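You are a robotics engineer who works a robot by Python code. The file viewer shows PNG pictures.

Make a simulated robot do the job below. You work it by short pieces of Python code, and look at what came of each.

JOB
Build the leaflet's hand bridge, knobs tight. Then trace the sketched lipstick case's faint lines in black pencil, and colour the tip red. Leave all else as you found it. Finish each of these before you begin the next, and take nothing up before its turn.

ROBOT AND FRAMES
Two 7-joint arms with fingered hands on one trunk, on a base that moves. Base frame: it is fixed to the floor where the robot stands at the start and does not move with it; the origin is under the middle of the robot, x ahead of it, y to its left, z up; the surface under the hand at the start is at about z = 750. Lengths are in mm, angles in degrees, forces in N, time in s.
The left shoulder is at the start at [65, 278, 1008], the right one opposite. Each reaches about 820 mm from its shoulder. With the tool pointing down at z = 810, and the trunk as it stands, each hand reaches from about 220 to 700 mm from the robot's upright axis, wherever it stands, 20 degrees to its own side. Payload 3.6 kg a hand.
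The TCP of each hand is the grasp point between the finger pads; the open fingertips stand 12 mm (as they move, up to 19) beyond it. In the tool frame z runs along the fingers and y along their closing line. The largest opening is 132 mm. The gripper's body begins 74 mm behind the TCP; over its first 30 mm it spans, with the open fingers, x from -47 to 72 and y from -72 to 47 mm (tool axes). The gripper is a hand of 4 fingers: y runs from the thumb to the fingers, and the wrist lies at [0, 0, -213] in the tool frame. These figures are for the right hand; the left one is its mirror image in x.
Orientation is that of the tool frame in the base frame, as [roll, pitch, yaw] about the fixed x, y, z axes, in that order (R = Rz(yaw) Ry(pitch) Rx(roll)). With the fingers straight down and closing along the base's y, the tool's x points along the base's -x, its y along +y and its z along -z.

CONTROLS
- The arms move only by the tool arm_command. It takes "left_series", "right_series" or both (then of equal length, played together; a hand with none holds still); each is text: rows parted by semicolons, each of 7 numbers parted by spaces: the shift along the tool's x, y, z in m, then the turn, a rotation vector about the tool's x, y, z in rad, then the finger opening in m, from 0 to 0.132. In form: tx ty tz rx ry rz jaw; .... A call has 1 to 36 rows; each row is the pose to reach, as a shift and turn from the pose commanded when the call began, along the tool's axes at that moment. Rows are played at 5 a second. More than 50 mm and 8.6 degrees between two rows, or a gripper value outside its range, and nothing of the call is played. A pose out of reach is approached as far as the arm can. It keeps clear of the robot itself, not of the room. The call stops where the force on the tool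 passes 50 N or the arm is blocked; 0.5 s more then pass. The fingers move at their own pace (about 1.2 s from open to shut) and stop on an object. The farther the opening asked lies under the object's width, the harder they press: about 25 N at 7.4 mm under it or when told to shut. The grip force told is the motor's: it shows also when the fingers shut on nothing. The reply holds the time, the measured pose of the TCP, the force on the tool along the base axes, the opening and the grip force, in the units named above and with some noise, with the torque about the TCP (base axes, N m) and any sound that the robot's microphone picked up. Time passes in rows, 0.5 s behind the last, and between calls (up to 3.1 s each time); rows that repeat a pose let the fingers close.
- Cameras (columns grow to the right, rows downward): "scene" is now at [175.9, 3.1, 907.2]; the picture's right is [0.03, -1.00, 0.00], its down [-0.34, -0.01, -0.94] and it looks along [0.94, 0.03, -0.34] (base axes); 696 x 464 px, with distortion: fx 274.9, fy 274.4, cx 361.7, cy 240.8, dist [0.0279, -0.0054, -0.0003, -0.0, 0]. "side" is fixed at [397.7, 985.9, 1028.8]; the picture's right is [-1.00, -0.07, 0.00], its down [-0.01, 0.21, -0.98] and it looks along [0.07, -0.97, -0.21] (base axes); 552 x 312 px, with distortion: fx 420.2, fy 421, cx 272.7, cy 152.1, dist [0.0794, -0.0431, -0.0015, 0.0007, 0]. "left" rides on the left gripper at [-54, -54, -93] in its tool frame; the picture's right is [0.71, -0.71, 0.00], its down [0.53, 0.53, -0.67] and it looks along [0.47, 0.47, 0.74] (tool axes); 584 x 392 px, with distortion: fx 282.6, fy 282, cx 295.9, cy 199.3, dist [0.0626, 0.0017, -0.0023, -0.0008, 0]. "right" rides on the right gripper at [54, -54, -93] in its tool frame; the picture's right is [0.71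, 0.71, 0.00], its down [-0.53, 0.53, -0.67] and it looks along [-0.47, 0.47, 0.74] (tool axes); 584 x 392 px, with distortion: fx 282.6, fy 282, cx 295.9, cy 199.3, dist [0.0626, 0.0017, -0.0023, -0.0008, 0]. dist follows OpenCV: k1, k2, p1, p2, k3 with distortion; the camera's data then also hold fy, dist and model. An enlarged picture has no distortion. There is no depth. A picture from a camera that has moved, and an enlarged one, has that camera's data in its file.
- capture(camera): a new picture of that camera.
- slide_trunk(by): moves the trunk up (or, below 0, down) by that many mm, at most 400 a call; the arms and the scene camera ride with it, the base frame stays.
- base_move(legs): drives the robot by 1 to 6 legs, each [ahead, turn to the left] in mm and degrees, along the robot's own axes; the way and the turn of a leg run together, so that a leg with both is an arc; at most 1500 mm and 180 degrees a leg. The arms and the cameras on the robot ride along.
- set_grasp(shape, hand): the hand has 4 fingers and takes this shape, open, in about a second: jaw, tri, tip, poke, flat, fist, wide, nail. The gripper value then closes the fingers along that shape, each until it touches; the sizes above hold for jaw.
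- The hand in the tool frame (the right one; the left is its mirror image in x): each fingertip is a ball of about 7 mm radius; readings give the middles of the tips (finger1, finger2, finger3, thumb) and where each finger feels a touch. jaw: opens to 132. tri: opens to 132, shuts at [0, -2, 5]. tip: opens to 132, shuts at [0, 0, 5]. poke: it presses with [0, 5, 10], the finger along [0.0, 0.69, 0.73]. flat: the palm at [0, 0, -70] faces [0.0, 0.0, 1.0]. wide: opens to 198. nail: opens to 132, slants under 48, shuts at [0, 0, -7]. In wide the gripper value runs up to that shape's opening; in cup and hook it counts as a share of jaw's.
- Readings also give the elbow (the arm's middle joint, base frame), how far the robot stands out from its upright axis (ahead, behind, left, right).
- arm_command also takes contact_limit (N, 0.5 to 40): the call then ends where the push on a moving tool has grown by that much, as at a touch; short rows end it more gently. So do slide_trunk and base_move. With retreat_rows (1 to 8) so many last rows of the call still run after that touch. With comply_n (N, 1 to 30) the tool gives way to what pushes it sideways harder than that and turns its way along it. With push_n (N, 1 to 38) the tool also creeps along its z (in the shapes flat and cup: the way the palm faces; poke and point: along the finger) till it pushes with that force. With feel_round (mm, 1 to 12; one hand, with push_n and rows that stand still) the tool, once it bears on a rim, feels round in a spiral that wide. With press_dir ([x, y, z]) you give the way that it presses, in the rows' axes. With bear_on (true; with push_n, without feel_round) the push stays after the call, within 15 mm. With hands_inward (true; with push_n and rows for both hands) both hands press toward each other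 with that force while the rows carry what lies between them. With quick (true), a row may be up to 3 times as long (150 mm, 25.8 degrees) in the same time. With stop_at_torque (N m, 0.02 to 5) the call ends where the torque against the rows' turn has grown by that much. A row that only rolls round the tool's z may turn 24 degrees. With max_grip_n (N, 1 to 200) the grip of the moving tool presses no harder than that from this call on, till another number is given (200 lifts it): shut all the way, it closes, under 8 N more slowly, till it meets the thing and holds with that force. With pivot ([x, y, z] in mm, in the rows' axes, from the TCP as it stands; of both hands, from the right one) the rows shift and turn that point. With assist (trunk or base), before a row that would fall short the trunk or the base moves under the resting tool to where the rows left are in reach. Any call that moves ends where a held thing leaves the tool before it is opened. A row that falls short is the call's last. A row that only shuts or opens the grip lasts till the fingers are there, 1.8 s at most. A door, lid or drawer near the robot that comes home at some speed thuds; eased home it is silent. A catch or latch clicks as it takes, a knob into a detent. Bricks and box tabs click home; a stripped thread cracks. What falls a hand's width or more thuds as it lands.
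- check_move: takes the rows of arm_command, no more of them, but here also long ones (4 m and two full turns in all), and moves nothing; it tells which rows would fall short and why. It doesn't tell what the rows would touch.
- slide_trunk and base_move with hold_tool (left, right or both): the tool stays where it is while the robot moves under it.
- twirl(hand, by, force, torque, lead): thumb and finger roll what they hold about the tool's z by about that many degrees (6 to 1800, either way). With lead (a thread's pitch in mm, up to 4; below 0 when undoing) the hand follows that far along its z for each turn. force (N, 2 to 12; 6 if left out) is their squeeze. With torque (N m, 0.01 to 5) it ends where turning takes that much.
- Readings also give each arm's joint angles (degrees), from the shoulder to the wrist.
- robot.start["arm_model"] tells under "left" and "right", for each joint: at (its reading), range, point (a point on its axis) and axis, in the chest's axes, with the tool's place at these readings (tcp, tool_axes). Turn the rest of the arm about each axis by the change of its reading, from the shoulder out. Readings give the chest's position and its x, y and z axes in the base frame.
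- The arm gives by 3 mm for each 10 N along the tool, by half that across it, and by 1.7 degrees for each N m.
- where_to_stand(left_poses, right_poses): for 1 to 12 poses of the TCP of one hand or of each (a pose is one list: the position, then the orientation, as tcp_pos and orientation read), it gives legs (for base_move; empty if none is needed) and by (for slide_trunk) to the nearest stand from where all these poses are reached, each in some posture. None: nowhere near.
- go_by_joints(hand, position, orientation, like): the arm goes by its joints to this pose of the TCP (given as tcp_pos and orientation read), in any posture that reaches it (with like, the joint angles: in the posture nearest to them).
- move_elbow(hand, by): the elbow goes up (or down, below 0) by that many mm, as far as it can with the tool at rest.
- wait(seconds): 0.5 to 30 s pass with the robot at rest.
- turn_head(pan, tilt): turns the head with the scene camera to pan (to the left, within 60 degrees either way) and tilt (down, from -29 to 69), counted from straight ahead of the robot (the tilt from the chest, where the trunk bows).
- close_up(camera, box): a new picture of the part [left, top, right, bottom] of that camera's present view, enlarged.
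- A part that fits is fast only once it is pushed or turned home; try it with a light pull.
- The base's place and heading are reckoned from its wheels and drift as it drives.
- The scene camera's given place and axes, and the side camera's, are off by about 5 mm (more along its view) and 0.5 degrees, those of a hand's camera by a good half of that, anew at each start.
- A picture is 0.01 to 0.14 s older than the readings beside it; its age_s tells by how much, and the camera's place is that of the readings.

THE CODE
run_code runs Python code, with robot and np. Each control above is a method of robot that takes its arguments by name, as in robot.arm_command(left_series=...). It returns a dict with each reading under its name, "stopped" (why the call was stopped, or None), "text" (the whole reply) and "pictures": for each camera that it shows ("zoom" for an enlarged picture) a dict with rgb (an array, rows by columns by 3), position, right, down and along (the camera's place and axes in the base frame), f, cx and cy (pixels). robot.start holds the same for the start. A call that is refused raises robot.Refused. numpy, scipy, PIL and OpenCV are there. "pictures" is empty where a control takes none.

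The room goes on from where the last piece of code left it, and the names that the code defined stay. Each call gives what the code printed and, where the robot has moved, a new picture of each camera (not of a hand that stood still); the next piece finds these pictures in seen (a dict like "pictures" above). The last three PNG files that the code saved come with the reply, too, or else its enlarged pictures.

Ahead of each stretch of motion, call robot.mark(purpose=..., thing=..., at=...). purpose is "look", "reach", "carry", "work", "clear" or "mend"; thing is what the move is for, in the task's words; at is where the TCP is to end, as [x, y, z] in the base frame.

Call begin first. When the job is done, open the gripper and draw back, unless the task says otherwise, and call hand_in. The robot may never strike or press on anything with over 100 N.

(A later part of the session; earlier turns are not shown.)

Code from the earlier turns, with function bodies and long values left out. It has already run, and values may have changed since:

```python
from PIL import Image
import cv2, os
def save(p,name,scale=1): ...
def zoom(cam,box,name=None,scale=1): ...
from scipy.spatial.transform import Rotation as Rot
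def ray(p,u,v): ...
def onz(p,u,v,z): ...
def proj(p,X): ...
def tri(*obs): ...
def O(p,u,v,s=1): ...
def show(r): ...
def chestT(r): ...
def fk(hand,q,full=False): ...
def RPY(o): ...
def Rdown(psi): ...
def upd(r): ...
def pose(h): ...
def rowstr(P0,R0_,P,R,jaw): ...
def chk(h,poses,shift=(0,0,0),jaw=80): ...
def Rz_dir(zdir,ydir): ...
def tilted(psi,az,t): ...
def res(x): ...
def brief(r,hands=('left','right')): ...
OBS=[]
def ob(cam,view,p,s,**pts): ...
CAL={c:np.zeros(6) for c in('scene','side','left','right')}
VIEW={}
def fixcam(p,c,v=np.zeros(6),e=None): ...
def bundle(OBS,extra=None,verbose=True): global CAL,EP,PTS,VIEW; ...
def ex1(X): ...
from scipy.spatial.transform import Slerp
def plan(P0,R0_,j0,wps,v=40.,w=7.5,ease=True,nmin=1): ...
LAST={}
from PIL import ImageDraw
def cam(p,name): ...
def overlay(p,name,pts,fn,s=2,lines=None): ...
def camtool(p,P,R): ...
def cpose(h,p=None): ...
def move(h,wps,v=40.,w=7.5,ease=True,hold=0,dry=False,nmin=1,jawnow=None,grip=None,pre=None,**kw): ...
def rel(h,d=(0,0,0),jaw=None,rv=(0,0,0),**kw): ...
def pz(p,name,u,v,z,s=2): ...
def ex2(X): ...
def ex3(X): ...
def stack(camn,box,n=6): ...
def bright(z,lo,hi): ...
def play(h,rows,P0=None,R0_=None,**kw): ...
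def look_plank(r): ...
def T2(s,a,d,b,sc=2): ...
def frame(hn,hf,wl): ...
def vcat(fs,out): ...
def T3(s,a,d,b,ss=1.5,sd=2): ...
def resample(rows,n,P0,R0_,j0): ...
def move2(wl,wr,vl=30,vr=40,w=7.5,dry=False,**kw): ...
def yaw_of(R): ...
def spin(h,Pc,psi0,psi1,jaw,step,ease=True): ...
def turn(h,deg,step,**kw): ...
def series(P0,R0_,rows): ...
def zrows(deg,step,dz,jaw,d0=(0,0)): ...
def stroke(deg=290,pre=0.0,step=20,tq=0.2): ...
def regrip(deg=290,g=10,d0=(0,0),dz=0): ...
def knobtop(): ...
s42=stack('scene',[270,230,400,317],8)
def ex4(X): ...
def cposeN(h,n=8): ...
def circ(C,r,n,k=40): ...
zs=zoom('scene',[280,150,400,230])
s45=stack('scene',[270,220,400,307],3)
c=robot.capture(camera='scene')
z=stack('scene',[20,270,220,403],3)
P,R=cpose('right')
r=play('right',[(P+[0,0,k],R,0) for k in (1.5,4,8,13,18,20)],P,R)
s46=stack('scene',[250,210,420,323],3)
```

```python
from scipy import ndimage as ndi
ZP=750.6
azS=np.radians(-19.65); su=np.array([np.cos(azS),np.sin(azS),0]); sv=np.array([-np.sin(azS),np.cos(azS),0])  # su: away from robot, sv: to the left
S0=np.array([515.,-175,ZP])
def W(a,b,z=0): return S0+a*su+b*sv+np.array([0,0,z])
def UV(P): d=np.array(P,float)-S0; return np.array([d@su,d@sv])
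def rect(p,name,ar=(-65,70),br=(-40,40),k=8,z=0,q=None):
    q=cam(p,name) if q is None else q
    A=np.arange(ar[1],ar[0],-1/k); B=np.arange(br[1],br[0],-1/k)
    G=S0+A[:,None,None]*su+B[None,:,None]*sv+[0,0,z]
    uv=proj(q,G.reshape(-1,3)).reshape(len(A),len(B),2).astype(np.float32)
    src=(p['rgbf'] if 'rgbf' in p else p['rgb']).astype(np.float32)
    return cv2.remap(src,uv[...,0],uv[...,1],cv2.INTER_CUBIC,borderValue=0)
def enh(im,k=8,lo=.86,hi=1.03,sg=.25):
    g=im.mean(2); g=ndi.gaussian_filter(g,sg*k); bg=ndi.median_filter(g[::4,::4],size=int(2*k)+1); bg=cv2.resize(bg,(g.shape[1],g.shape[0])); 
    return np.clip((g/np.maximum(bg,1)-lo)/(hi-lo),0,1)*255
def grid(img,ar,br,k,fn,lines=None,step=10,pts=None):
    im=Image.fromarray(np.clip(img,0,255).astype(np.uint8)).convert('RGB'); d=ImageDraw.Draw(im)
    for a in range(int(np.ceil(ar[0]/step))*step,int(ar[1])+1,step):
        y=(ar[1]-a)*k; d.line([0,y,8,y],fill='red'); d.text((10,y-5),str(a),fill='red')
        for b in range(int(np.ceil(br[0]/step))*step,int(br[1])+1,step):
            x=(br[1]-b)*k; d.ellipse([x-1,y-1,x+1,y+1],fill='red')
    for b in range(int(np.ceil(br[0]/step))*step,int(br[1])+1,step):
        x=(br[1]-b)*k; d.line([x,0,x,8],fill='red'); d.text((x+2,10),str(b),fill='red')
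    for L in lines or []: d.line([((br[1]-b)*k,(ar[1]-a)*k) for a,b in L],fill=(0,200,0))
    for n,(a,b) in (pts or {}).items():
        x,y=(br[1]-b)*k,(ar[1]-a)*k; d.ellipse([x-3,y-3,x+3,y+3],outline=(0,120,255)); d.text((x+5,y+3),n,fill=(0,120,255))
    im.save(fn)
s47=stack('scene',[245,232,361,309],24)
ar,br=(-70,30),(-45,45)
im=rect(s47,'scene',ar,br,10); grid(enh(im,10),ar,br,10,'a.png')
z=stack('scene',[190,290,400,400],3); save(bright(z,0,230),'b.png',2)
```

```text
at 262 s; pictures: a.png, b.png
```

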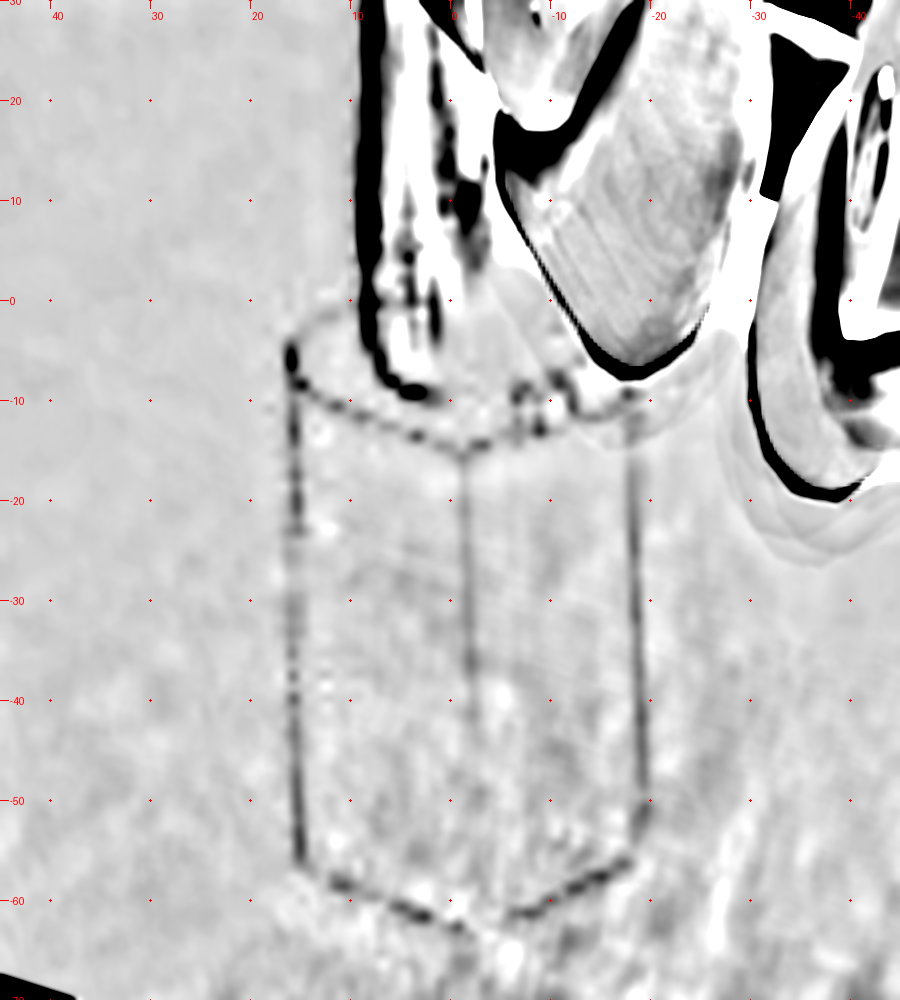

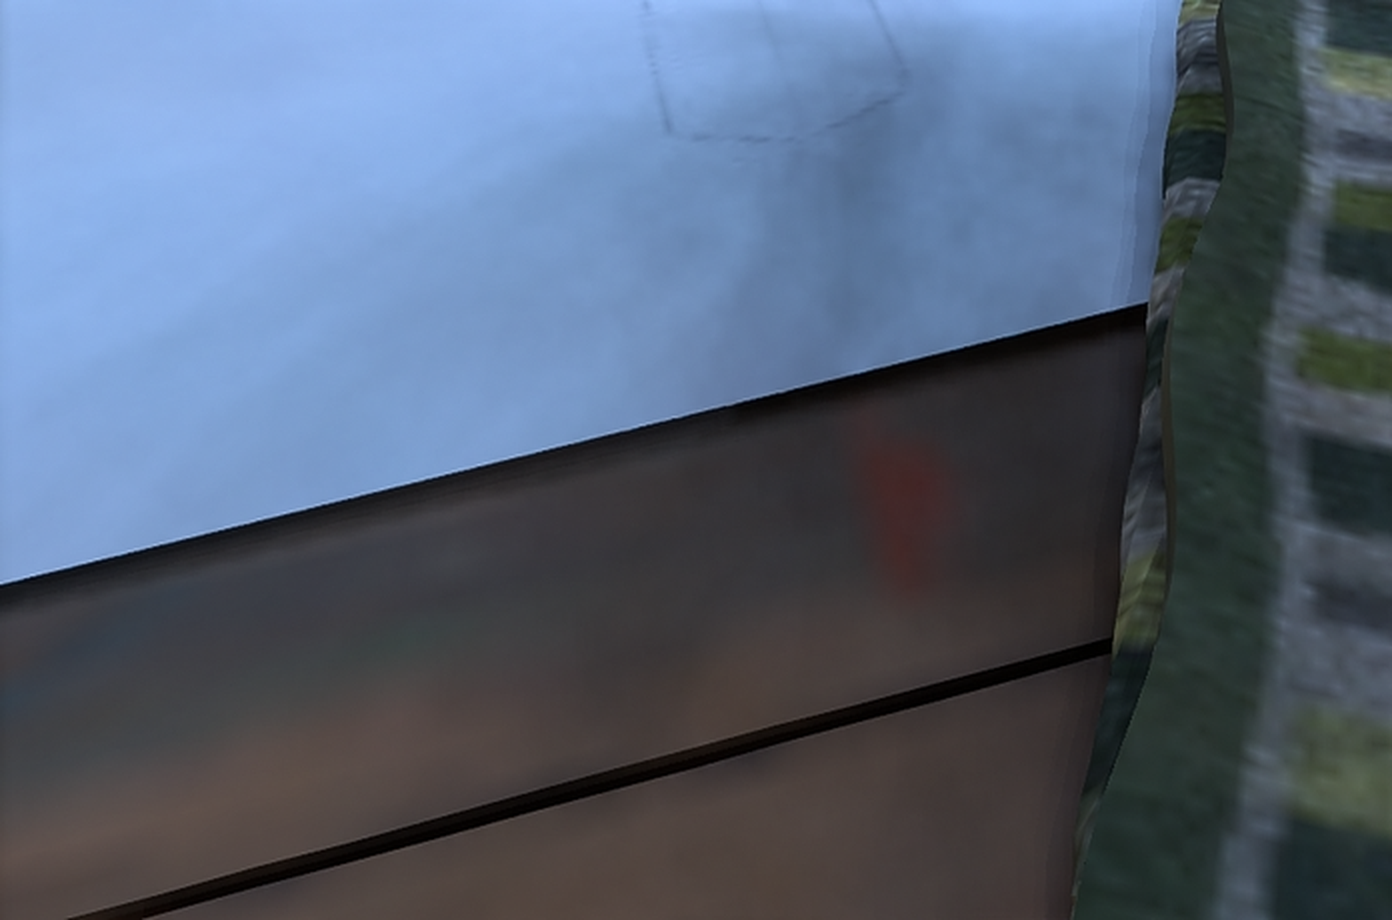

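```python
def ex4(X):
    sk=[n for n in X if n.startswith('sk')]
    return ex3(X)+[(X[n][2]-X[sk[0]][2])/.3 for n in sk[1:]]+[(X[sk[0]][2]-752)/1.]
r50=stack('right',[240,190,340,257],4); r51=stack('right',[225,5,365,99],4); s48=stack('scene',[275,228,391,305],4)
save(bright(r50,0,230),'a.png',1.5); save(bright(r51,0,200),'b.png',1.5); save(bright(s48,0,200),'c.png',2)
vcat(['a.png','b.png'],'d.png')
X=bundle(OBS,ex4,True)
for n in ['ptip','skY','skBL','skBR','skTL','p6']: print(n,X[n])
for az in (-110,-100,-85,-70,-55,-40):
    Rd=tilted(az+135,az,48); tipT=np.array([-32,33,5.])
    Pd=W(-30,0,10)-Rd@tipT
    print(az,Pd.round(0),chk('right',[(cpose('right')[0]+[0,0,25],tilted((172+az+135)/2,(37+az)/2,20)),(Pd,Rd)],jaw=0)[:400])
```

```text
cost 47.3 epoch [0.44, -0.92, -0.07]
scene [3.01, 5.77, 1.7, 0.15, 0.04, -0.41]
side [0.8, 1.23, -0.87, -0.4, 0.07, -0.06]
left [2.32, 0.41, -2.49, -0.1, 0.14, -0.18]
right [2.64, 1.47, 9.75, 0.11, -0.04, -0.46]
{'D': [-0.0, 0.0, -0.0, 0.0, 0.0, -0.0], 'L0': [-0.03, -0.33, -0.07, -0.04, 0.01, 0.01], 'L1': [0.3, 0.65, -0.09, 0.05, -0.04, -0.06], 'L11': [-0.1, -0.0, 0.32, -0.02, -0.01, 0.02], 'L2': [0.03, -0.8, -0.18, -0.02, -0.01, 0.04], 'L5': [0.0, 0.05, -0.02, -0.0, -0.0, 0.01], 'L6': [-0.44, 0.58, 0.45, 0.03, 0.03, 0.0], 'L9': [0.4, -0.41, -0.23, -0.02, -0.02, 0.0], 'R0': [0.01, 0.05, 0.06, -0.04, -0.0, 0.01], 'R1': [-0.12, -0.04, -0.02, 0.01, 0.01, 0.0], 'R40': [0.11, 0.13, -0.06, 0.01, -0.01, 0.01], 'S0': [0.05, 0.19, 0.09, 0.01, 0.01, 0.01], 'S1': [-0.28, 0.04, -0.06, 0.0, -0.0, -0.03], 'S11': [0.15, -0.09, -0.08, 0.0, -0.0, 0.01], 'S12': [0.03, 0.0, -0.05, -0.01, 0.01, 0.01], 'S2': [0.01, -0.15, 0.08, -0.0, -0.01, 0.0], 'S40': [-0.18, -0.13, 0.01, -0.01, 0.01, -0.03], 'S6': [0.03, 0.09, -0.01, 0.0, -0.0, -0.0], 'S9': [0.01,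 0.1, -0.02, 0.0, -0.0, 0.03]}
big [('A_Lf', 'R1', [-2.5, 0.3]), ('pFR', 'D', [3.2, 0.8]), ('pNRb', 'D', [-1.5, -1.6]), ('A_Lf', 'D', [-4.1, 1.3])]
ptip [ 506.24 -164.52  753.92]
skY [ 565.57 -191.89  751.99]
skBL [ 552.51 -176.55  752.1 ]
skBR [ 548.38 -193.04  751.99]
skTL [ 514.1  -151.22  752.23]
p6 [ 435.58 -218.42  768.56]
-110 [ 498. -132.  730.] every row is in reach
right fingertips at the last pose, as now bent (base frame): [[506.0, -135.0, 722.0], [503.0, -145.0, 734.0], [489.0, -139.0, 733.0], [492.0, -131.0, 723.0]]
-100 [ 492. -131.  730.] every row is in reach
right fingertips at the last pose, as now bent (base frame): [[500.0, -132.0, 722.0], [499.0, -143.0, 734.0], [485.0, -139.0, 733.0], [486.0, -130.0, 723.0]]
-85 [ 483. -131.  730.] every row is in reach
right fingertips at the last pose, as now bent (base frame): [[491.0, -130.0, 722.0], [492.0, -140.0, 734.0], [478.0, -140.0, 733.0], [477.0, -132.0, 723.0]]
-70 [ 474. -133.  730.] every row is in reach
right fingertips at the last pose, as now bent (base frame): [[481.0, -130.0, 722.0], [486.0, -140.0, 734.0], [471.0, -144.0, 733.0], [468.0, -136.0, 723.0]]
-55 [ 466. -137.  730.] every row is in reach
right fingertips at the last pose, as now bent (base frame): [[472.0, -133.0, 722.0], [479.0, -141.0, 734.0], [466.0, -148.0, 733.0], [461.0, -142.0, 723.0]]
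-40 [ 460. -143.  730.] every row is in reach
right fingertips at the last pose, as now bent (base frame): [[464.0, -138.0, 722.0], [473.0, -144.0, 734.0], [462.0, -154.0, 733.0], [456.0, -149.0, 723.0]]
at 262 s; pictures: scene, side, c.png, d.png
```

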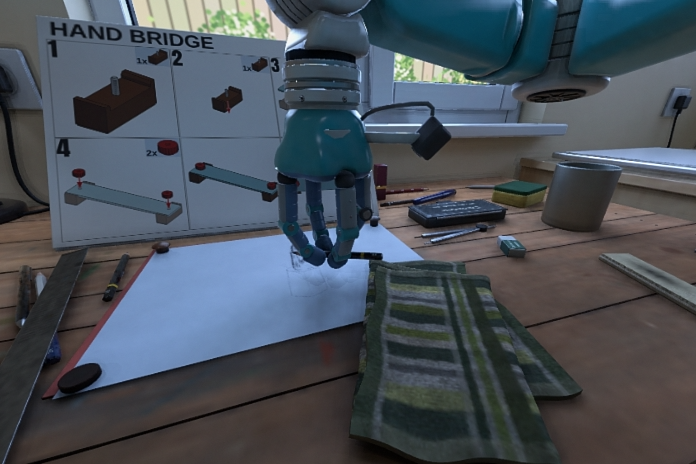

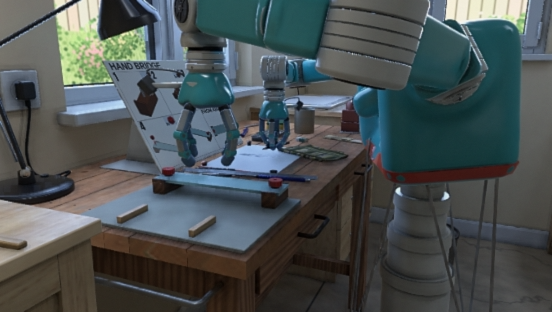

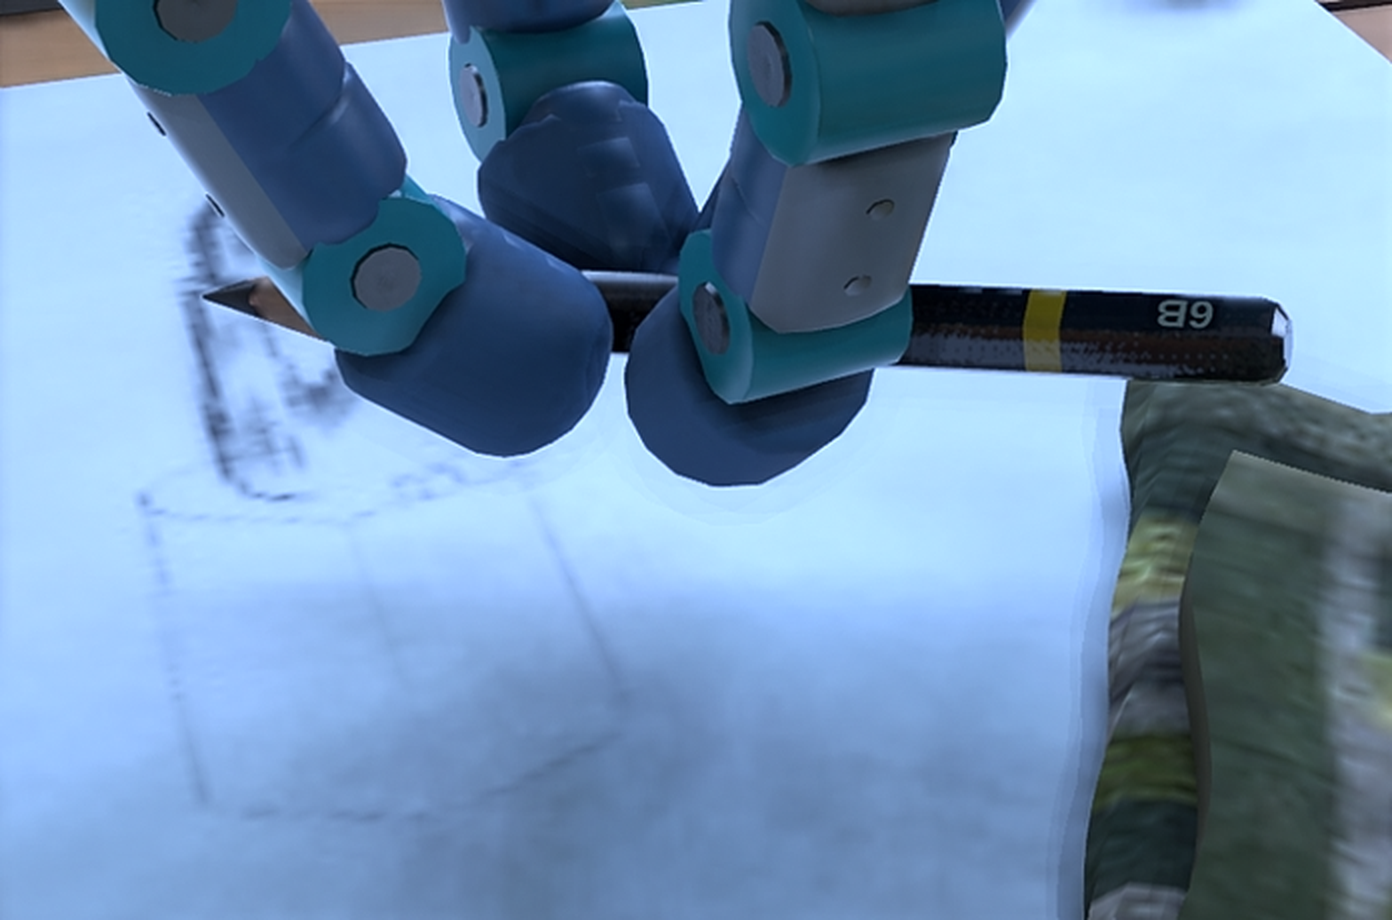

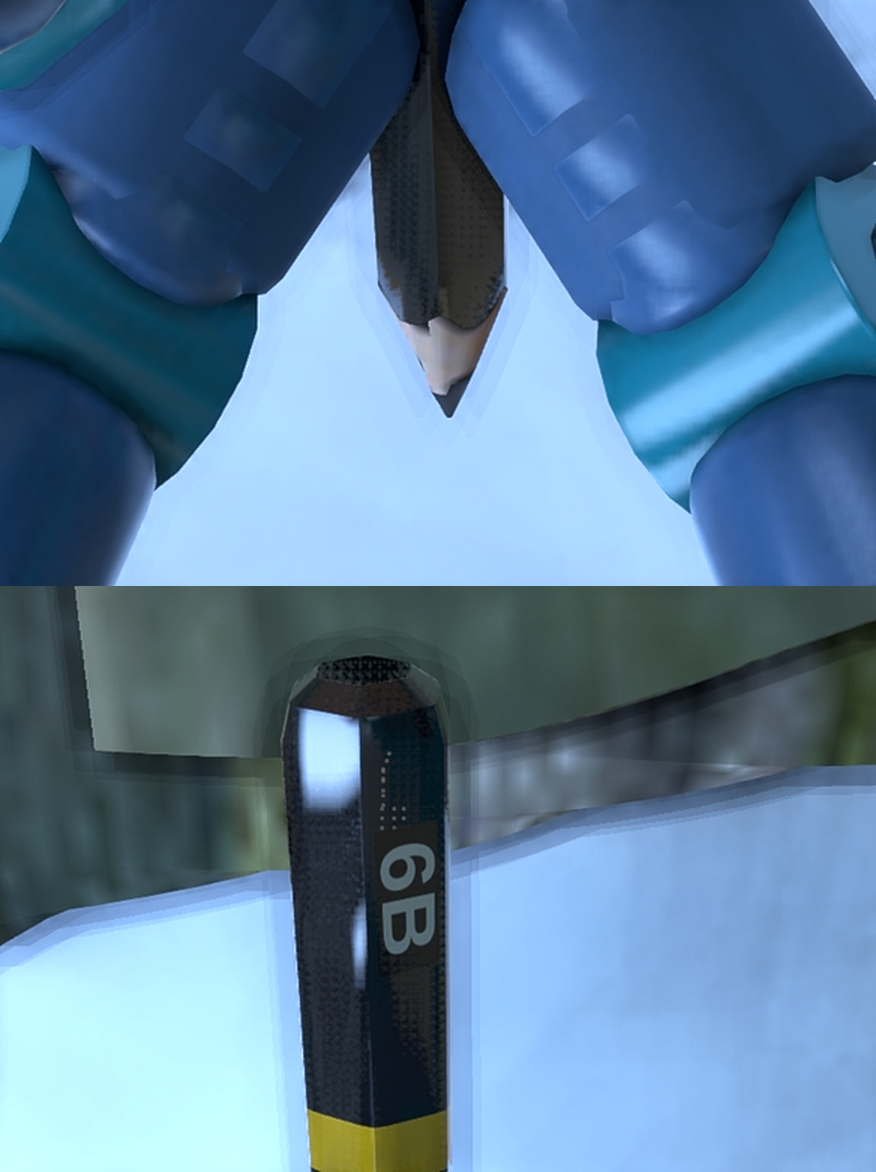

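```python
ZP=752.; S0[2]=ZP
ob('right','R41',r50,1.5,htip=(449,417)); ob('right','R41',r51,1.5,h6=(408,280),hB=(408,339))
ob('scene','S41',s48,2,htip=(203,296),h6=(1200,313),hB=(1172,314))
X=bundle(OBS,ex4,False)
P,R=cpose('right',r50); print(P)
for n in ['htip','h6','hB']: print(n,X[n],R.T@(X[n]-P))
print({v:VIEW[v].round(2) for v in ('R41','S41')},CAL['right'])
tipT=R.T@(X['htip']-P-VIEW['R41'][:3]); print(tipT)
def Rdraw(az,t): return tilted(az+135,az+180,t)
for az in (-110,-100,-85,-70,-55,-40):
    Rd=Rdraw(az,48)
    Pd=W(-30,0,10)-Rd@tipT
    print(az,Pd.round(0),(Pd-213*Rd[:,2]).round(0),chk('right',[(cpose('right')[0]+[0,0,25],Rdraw((37+az)/2,20)),(Pd,Rd)],jaw=0)[:400])
```

```text
[ 472.24 -189.76  782.95]
htip [ 506.48 -163.03  774.42] [-30.29  31.13   8.62]
h6 [ 435.09 -216.78  785.06] [ 33.15 -31.79  -2.2 ]
hB [ 437.08 -215.31  784.68] [ 31.38 -30.05  -1.81]
{'R41': array([ 0.24,  0.22,  0.02,  0.01, -0.01,  0.  ]), 'S41': array([-0.24, -0.22, -0.02, -0.01,  0.01, -0.03])} [ 2.68  1.79 10.24  0.13 -0.03 -0.48]
[-30.08  30.88   8.64]
-110 [ 494. -144.  800.] [ 440. -292.  942.] every row is in reach
right fingertips at the last pose, as now bent (base frame): [[505.0, -139.0, 804.0], [502.0, -149.0, 792.0], [488.0, -143.0, 793.0], [491.0, -135.0, 803.0]]
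-100 [ 490. -143.  800.] [ 463. -299.  942.] every row is in reach
right fingertips at the last pose, as now bent (base frame): [[500.0, -136.0, 804.0], [498.0, -147.0, 792.0], [484.0, -143.0, 793.0], [486.0, -135.0, 803.0]]
-85 [ 484. -143.  800.] [ 498. -300.  942.] every row is in reach
right fingertips at the last pose, as now bent (base frame): [[492.0, -134.0, 804.0], [493.0, -145.0, 792.0], [478.0, -145.0, 793.0], [478.0, -136.0, 803.0]]
-70 [ 479. -144.  800.] [ 533. -293.  942.] every row is in reach
right fingertips at the last pose, as now bent (base frame): [[483.0, -134.0, 804.0], [488.0, -144.0, 792.0], [473.0, -148.0, 793.0], [470.0, -140.0, 803.0]]
-55 [ 473. -147.  800.] [ 564. -277.  942.] every row is in reach
right fingertips at the last pose, as now bent (base frame): [[475.0, -136.0, 804.0], [482.0, -145.0, 792.0], [469.0, -152.0, 793.0], [464.0, -145.0, 803.0]]
-40 [ 469. -151.  800.] [ 590. -253.  942.] every row is in reach
right fingertips at the last pose, as now bent (base frame): [[468.0, -140.0, 804.0], [477.0, -147.0, 792.0], [466.0, -157.0, 793.0], [459.0, -152.0, 803.0]]
at 262 s; pictures: scene, side
```

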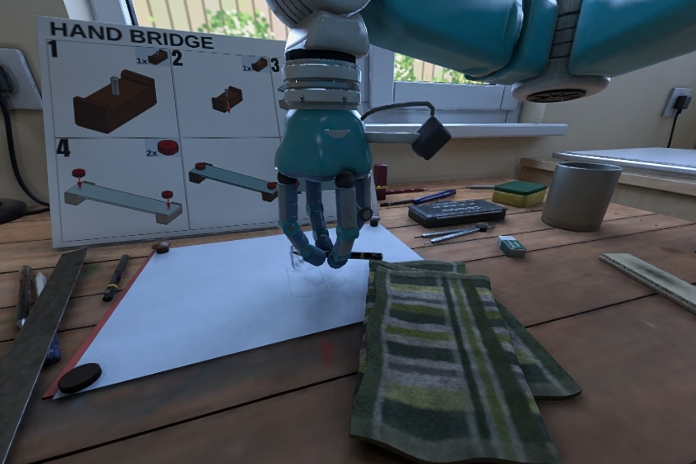

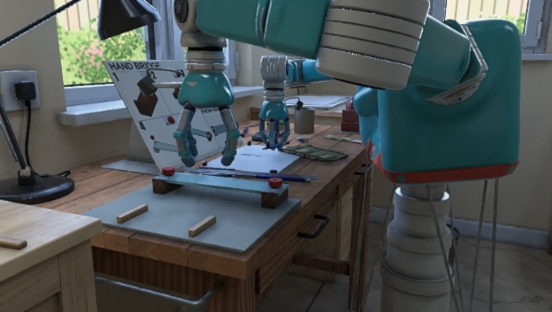

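```python
AZ,TT=-100,45
Rd=Rdraw(AZ,TT); rearT=np.array([37.5,-36.5,0.5])
P,R=cpose('right')
Ph=W(2,-27,14)-Rd@tipT
Rm=Slerp([0,1],Rot.from_matrix([R,Rd]))(0.2).as_matrix()
wps=[(P+[4,0,20],Rm,0),(Ph,Rd,0)]
rows=move('right',wps,v=40,w=8,dry=True)
for Pp,Rr,_ in rows[::2]: print(Pp.round(0),(Pp+Rr@tipT).round(0),(Pp+Rr@rearT).round(0),(Pp+Rr@np.array([54,-54,-93.])).round(0),(Pp-213*Rr[:,2]).round(0))
```

```text
20 rows: every row is in reach
right fingertips at the last pose, as now bent (base frame): [[521.0, -169.0, 807.0], [519.0, -180.0, 795.0], [505.0, -176.0, 797.0], [507.0, -167.0, 806.0]]
[ 473. -190.  786.] [ 508. -165.  777.] [ 429. -218.  786.] [ 411. -233.  879.] [ 477. -192.  999.]
[ 476. -190.  797.] [ 515. -174.  786.] [ 426. -207.  800.] [ 413. -223.  894.] [ 497. -208. 1008.]
[ 481. -188.  802.] [ 522. -181.  788.] [ 429. -193.  809.] [ 421. -212.  903.] [ 515. -225. 1009.]
[ 484. -187.  803.] [ 524. -189.  785.] [ 433. -180.  815.] [ 428. -203.  908.] [ 525. -245. 1004.]
[ 488. -186.  803.] [ 524. -196.  781.] [ 442. -168.  820.] [ 439. -195.  912.] [ 531. -265.  996.]
[ 493. -184.  803.] [ 524. -201.  777.] [ 454. -157.  825.] [ 452. -189.  916.] [ 531. -284.  987.]
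[ 497. -182.  803.] [ 521. -205.  773.] [ 468. -148.  830.] [ 467. -185.  919.] [ 526. -301.  977.]
[ 502. -180.  803.] [ 517. -206.  770.] [ 485. -142.  834.] [ 482. -184.  921.] [ 515. -314.  968.]
[ 507. -179.  803.] [ 512. -205.  767.] [ 502. -140.  837.] [ 496. -185.  922.] [ 501. -322.  960.]
[ 511. -177.  803.] [ 508. -202.  766.] [ 517. -140.  839.] [ 508. -188.  922.] [ 487. -325.  954.]
at 262 s; pictures: scene, side
```

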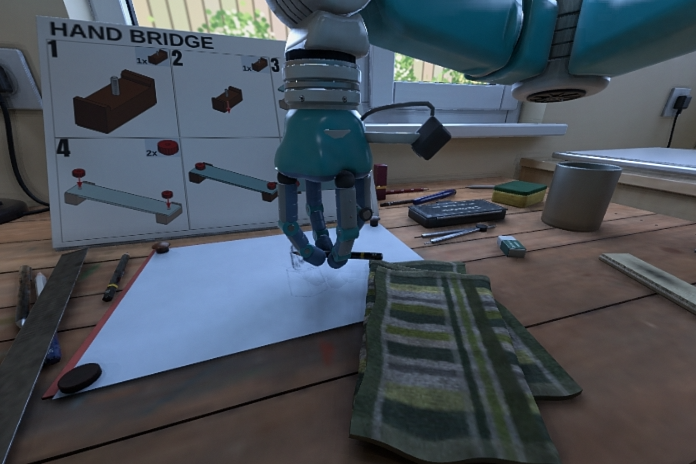

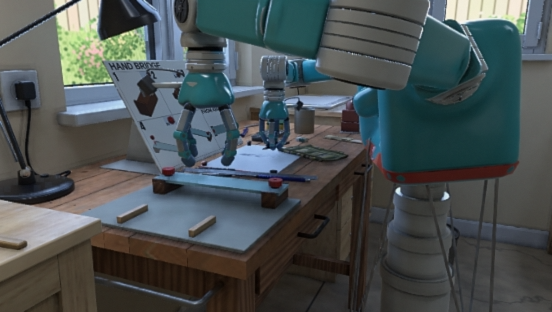

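```python
robot.mark(purpose='carry',thing='black pencil',at=Ph.round().tolist())
r=move('right',wps,v=40,w=8)
print(r['right_joint angles'],r['right_elbow'],r['chest position'])
s49=stack('scene',[250,222,366,299],24); save(bright(s49,0,230),'a.png',2)
ar,br=(-70,70),(-45,45)
im=rect(s49,'scene',ar,br,8); grid(enh(im,8),ar,br,8,'b.png')
```

```text
t=266.3 stopped=None
right pos [512.0, -176.8, 803.6] ori [-144.4, -29.8, 25.6] F [-0.6, 0.5, 0.1] M [-0.01, -0.01, 0.01] w 8.0 gf 14.2
  cam pose [ 512.11 -176.42  804.15] [-144.62, -29.88, 25.57] | tips [[11.3, 0.7, 5.1], [-0.3, 10.0, 5.5], [-8.7, 0.1, 4.6], [0.8, -9.6, 5.0]] {'right_touch': [[8.3, -3.1, 5.6], [-2.9, 9.5, 5.2], [-6.2, 2.1, 4.9], [2.4, -5.9, 4.6]]}
[46.3, 74.2, -44.6, 124.8, 100.4, -49.2, 104.6] [303.7, -556.8, 959.6] [129.8, 0.7, 1008.5]
at 266 s; pictures: scene, right, side, a.png, b.png
```

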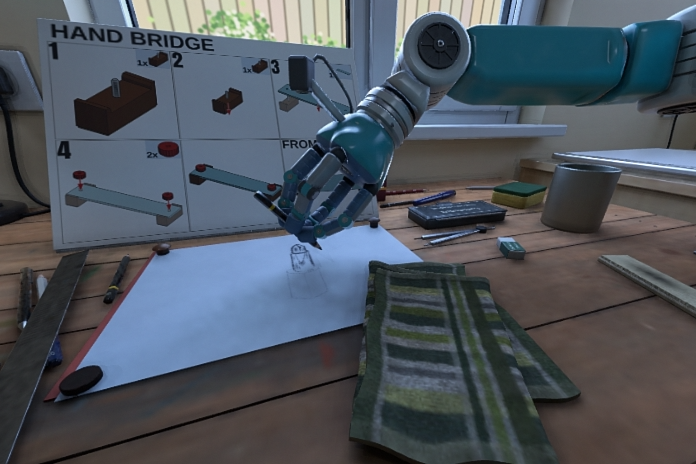

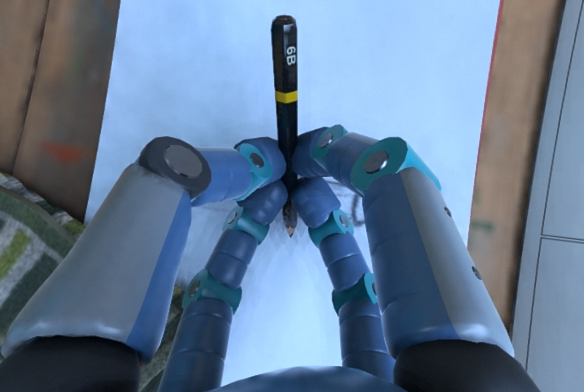

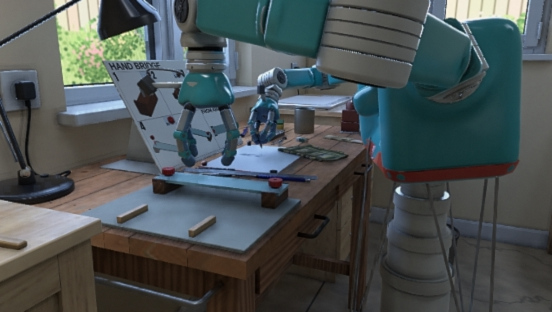

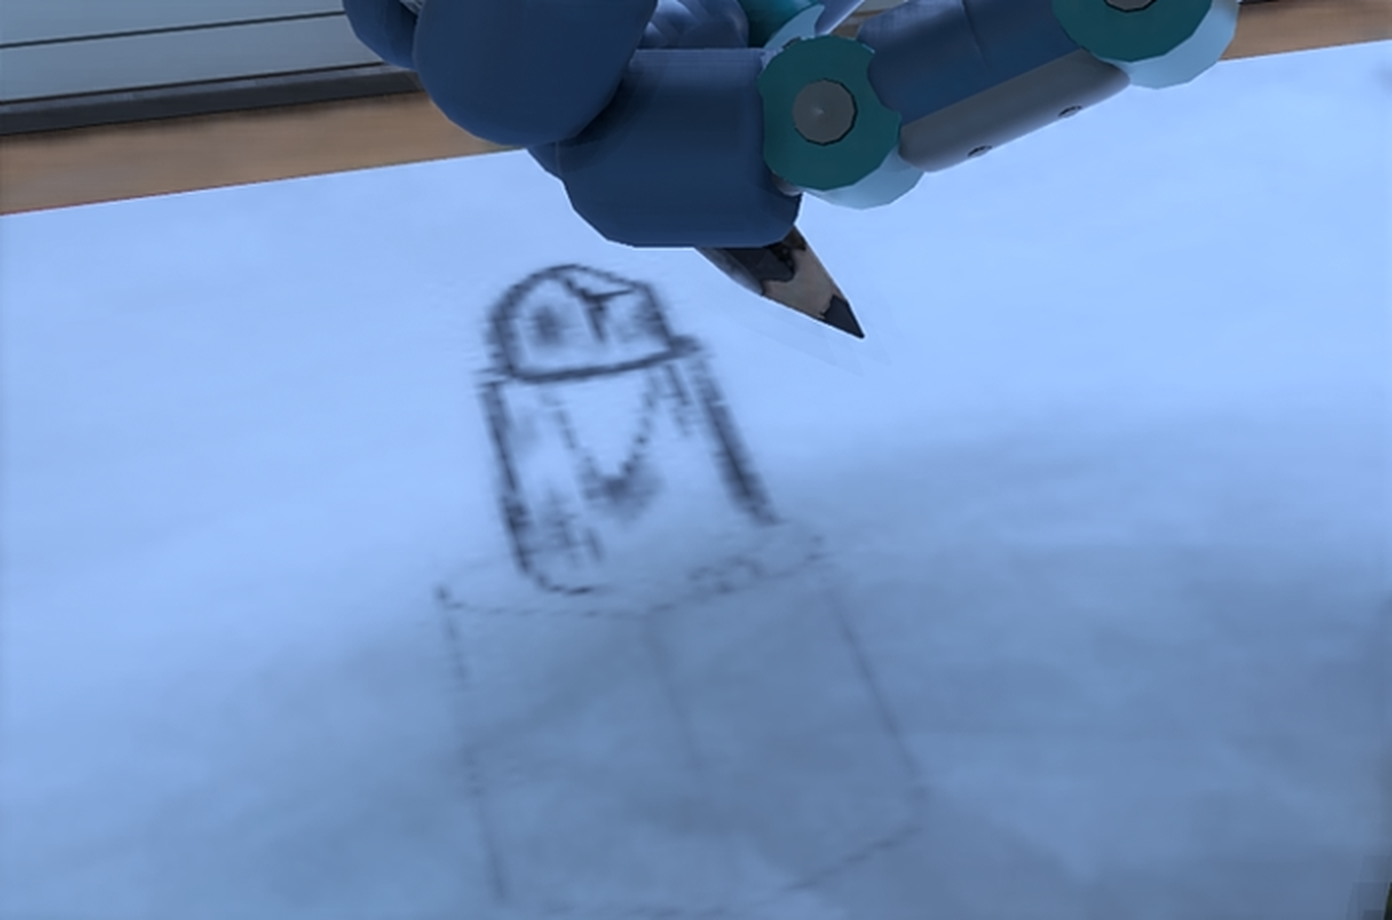

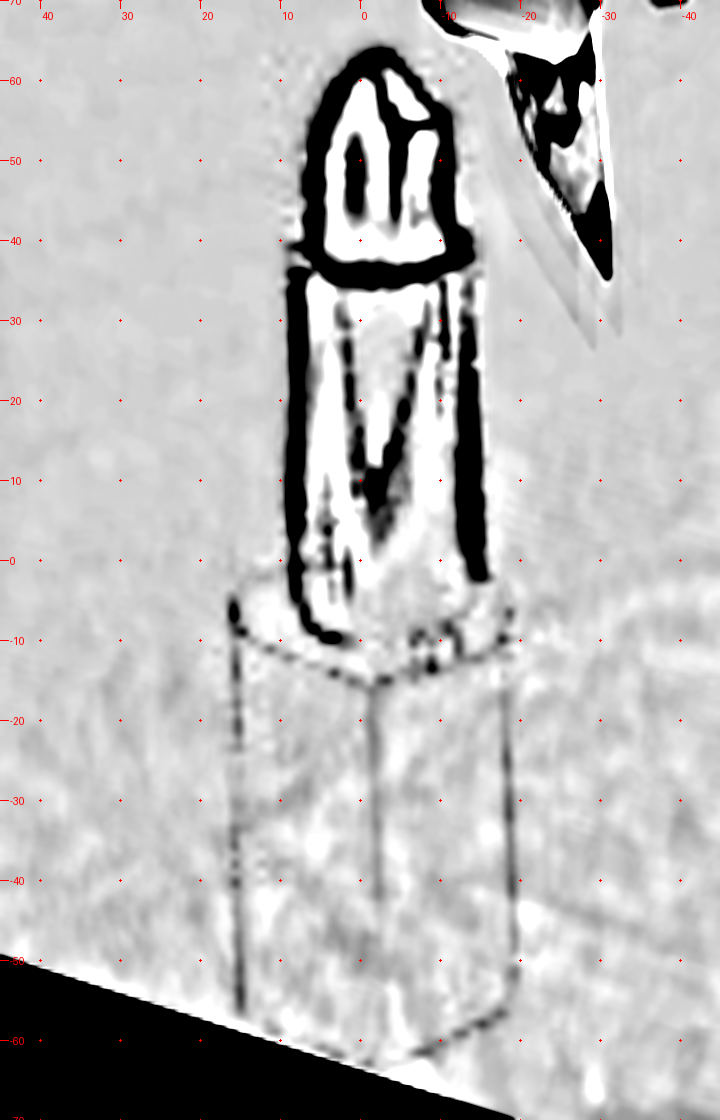

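```python
def multi(camn,cen,size,n,ar,br,k,jit=8,z=0,rng=np.random.default_rng(0)):
    acc=0;wt=0
    for i in range(n):
        c=np.array(cen)+rng.integers(-jit,jit+1,2); s=np.array(size)+rng.integers(0,6)*np.array([1.5,1])
        box=[int(c[0]-s[0]/2),int(c[1]-s[1]/2),int(c[0]+s[0]/2),int(c[1]+s[1]/2)]
        p=robot.close_up(camera=camn,box=box)['pictures']['zoom']
        im=rect(p,camn,ar,br,k,z); p2=dict(p); p2['rgb']=np.ones_like(p['rgb'])*255; p2['rgb'][:6]=0;p2['rgb'][-6:]=0;p2['rgb'][:,:6]=0;p2['rgb'][:,-6:]=0
        m=(rect(p2,camn,ar,br,k,z)[...,:1]>250)
        acc=acc+im*m; wt=wt+m
    return acc/np.maximum(wt,1)
ar,br=(-70,15),(-30,28)
import time; t=time.time()
M0=multi('scene',(306,278),(100,66),60,ar,br,12); print(time.time()-t)
grid(enh(M0,12,.90,1.03,.2),ar,br,12,'a.png')
g=M0.mean(2); bg=ndi.gaussian_filter(g,12*5); save(np.clip((g/bg-.8)/.27*255,0,255).astype(np.uint8),'b.png')
ar2,br2=(-70,15),(-30,28)
im=rect(s42,'scene',ar2,(-23,35),12); grid(enh(im,12,.90,1.03,.2),ar,(-23,35),12,'c.png')
```

```text
129.70707774162292
at 266 s; pictures: a.png, b.png, c.png
```

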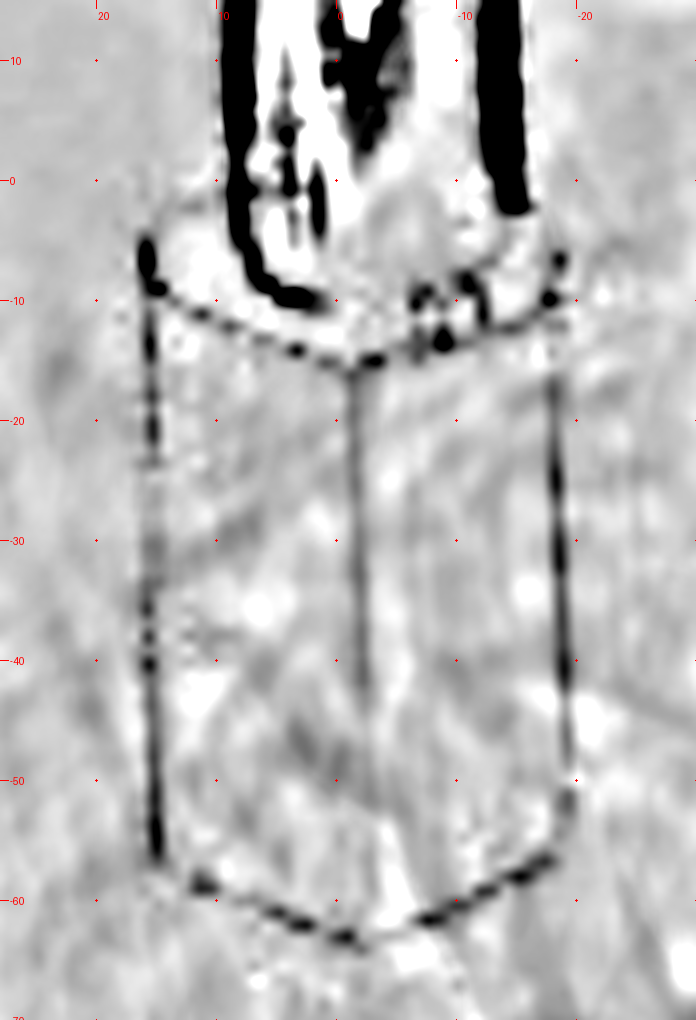

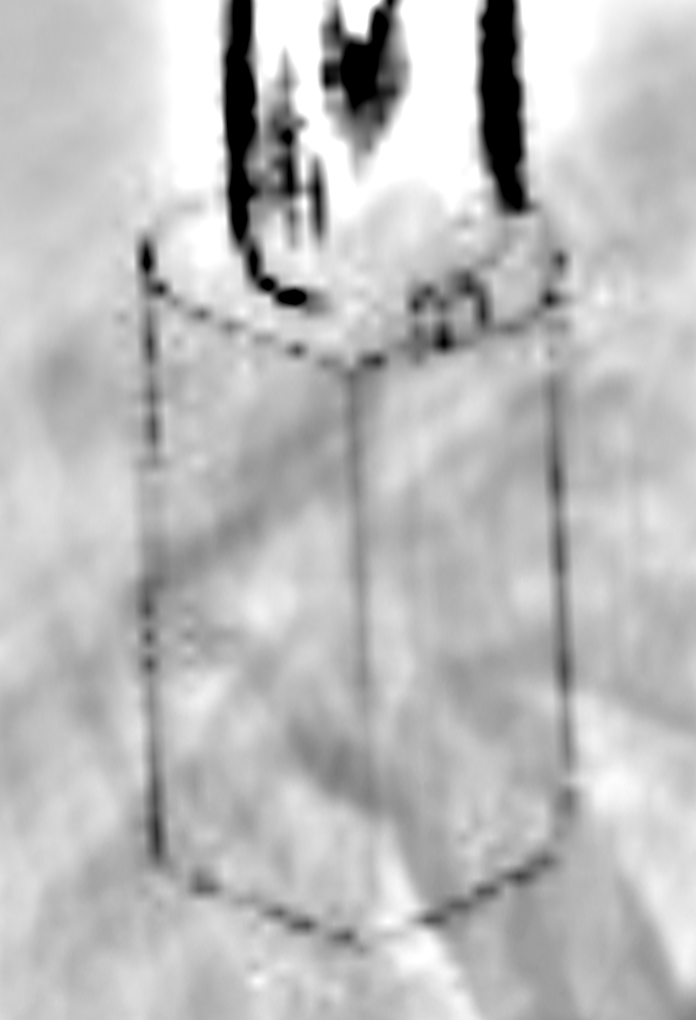

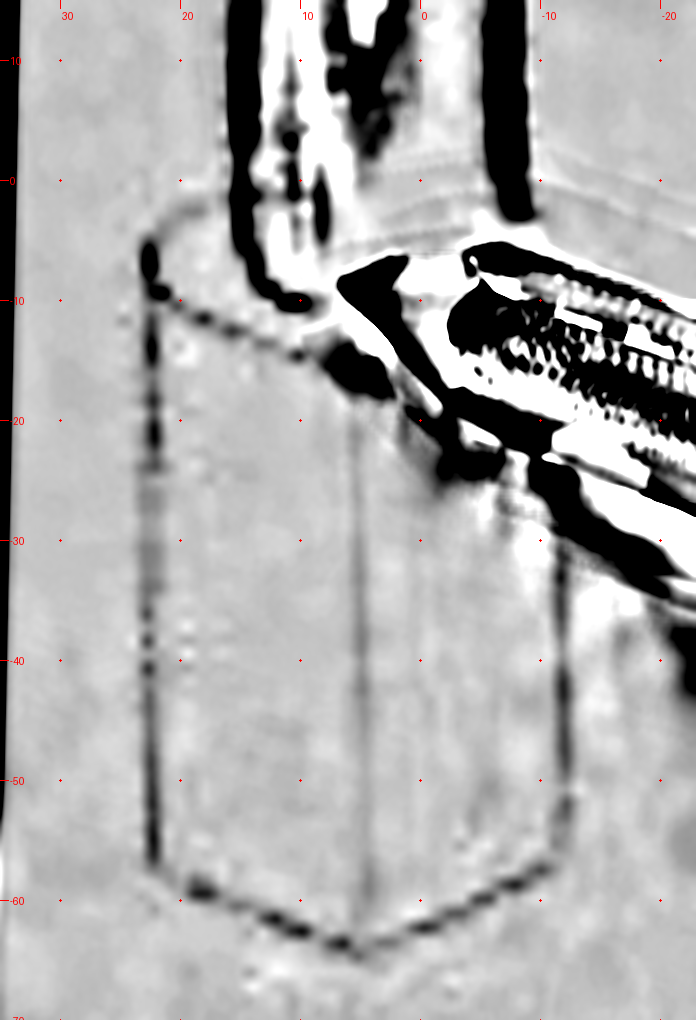

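```python
TL=(-9.0,15.4);TM=(-15.7,-1.4);TR=(-10.3,-18.0);BL=(-56.8,14.9);BM=(-63.8,-2.5);BR=(-56.2,-18.7)
L_rim=[(-2.6,-15.6),(-4.2,-17.6),(-6.5,-18.5),TR,(-12.2,-14.2),(-13.5,-9),TM,(-14.1,3.3),(-11.3,11.0),TL,(-5.2,15.7),(-3,13.6),(-1.9,11.3),(-1.3,9.2)]
L_out=[TL,(-21,15.3),(-38,15.5),(-50,15.2),BL,(-58.7,11.2),(-62,3),BM,(-61.6,-7.7),(-58,-15.3),BR,(-52,-19.3),(-40,-19.0),(-25,-18.3),(-17,-18.1),TR]
L_mid=[TM,(-30,-1.8),(-42,-2.2),(-58,-2.7),BM]
grid(enh(M0,12,.88,1.03,.2),ar,br,12,'a.png',[L_rim,L_out,L_mid])
r52=stack('right',[240,190,340,257],2); save(bright(r52,0,230),'b.png',1.5)
Xt,e=tri(O(cam(r52,'right'),449,417,1.5),O(cam(s49,'scene'),863,337,2)); P,R=cpose('right'); print(Xt,e,UV(Xt),R.T@(Xt-P))
```

```text
[ 508.63 -200.23  768.01] [0.3, 0.3] [  2.48 -25.9 ] [-29.64  30.56   8.54]
at 266 s; pictures: a.png, b.png
```

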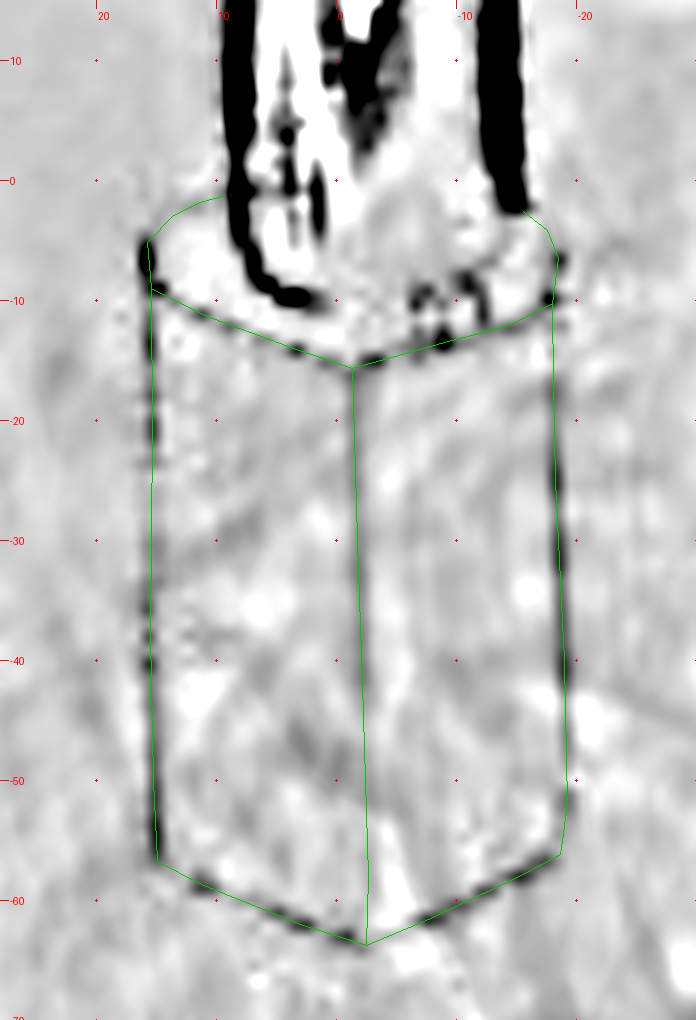

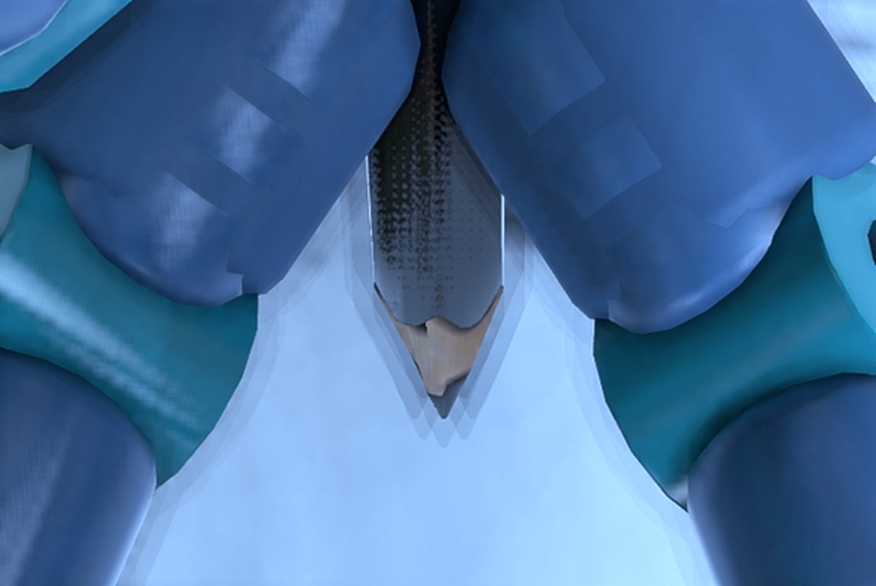

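```python
def dW(da,db,dz=0): return da*su+db*sv+np.array([0,0,dz])
def relrows(h,ds,jaw=0,**kw):
    P,R=cpose(h); return play(h,[(P+np.array(d,float),R,jaw) for d in ds],P,R,**kw)
d=W(-2.6,-15.8,2)-Xt; print(d)
robot.mark(purpose='carry',thing='black pencil',at=(P+d).round().tolist())
r=relrows('right',[d*np.array([k,k,kz]) for k,kz in((.3,.2),(.7,.55),(.95,.85),(1,1))])
def look(cen=None,n=2):
    global zr,zs
    zr=stack('right',[240,205,340,272],n); 
    P,R=cpose('right'); c=proj(cam(robot.capture(camera='scene')['pictures']['scene'],'scene'),P+R@tipT if cen is None else cen)[0]
    zs=stack('scene',[int(c[0]-45),int(c[1]-30),int(c[0]+45),int(c[1]+30)],n)
    save(bright(zr,0,230),'a.png',2); save(bright(zs,0,220),'b.png',2)
look()
```

```text
[ -1.39  11.22 -14.01]
t=267.4 stopped=None
right pos [510.6, -164.5, 790.2] ori [-144.4, -29.8, 25.6] F [-0.4, 0.2, -0.1] M [0.01, 0.01, -0.03] w 8.0 gf 14.0
  cam pose [ 510.18 -165.84  790.45] [-144.51, -29.65, 25.52] | tips [[11.3, 0.7, 5.1], [-0.3, 10.0, 5.5], [-8.7, 0.1, 4.6], [0.8, -9.6, 5.0]] {'right_touch': [[8.2, -3.1, 5.2], [-2.9, 9.1, 5.0], [-6.1, 1.5, 4.6], [2.1, -6.8, 4.1]]}
at 267 s; pictures: scene, right, side, a.png, b.png
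```

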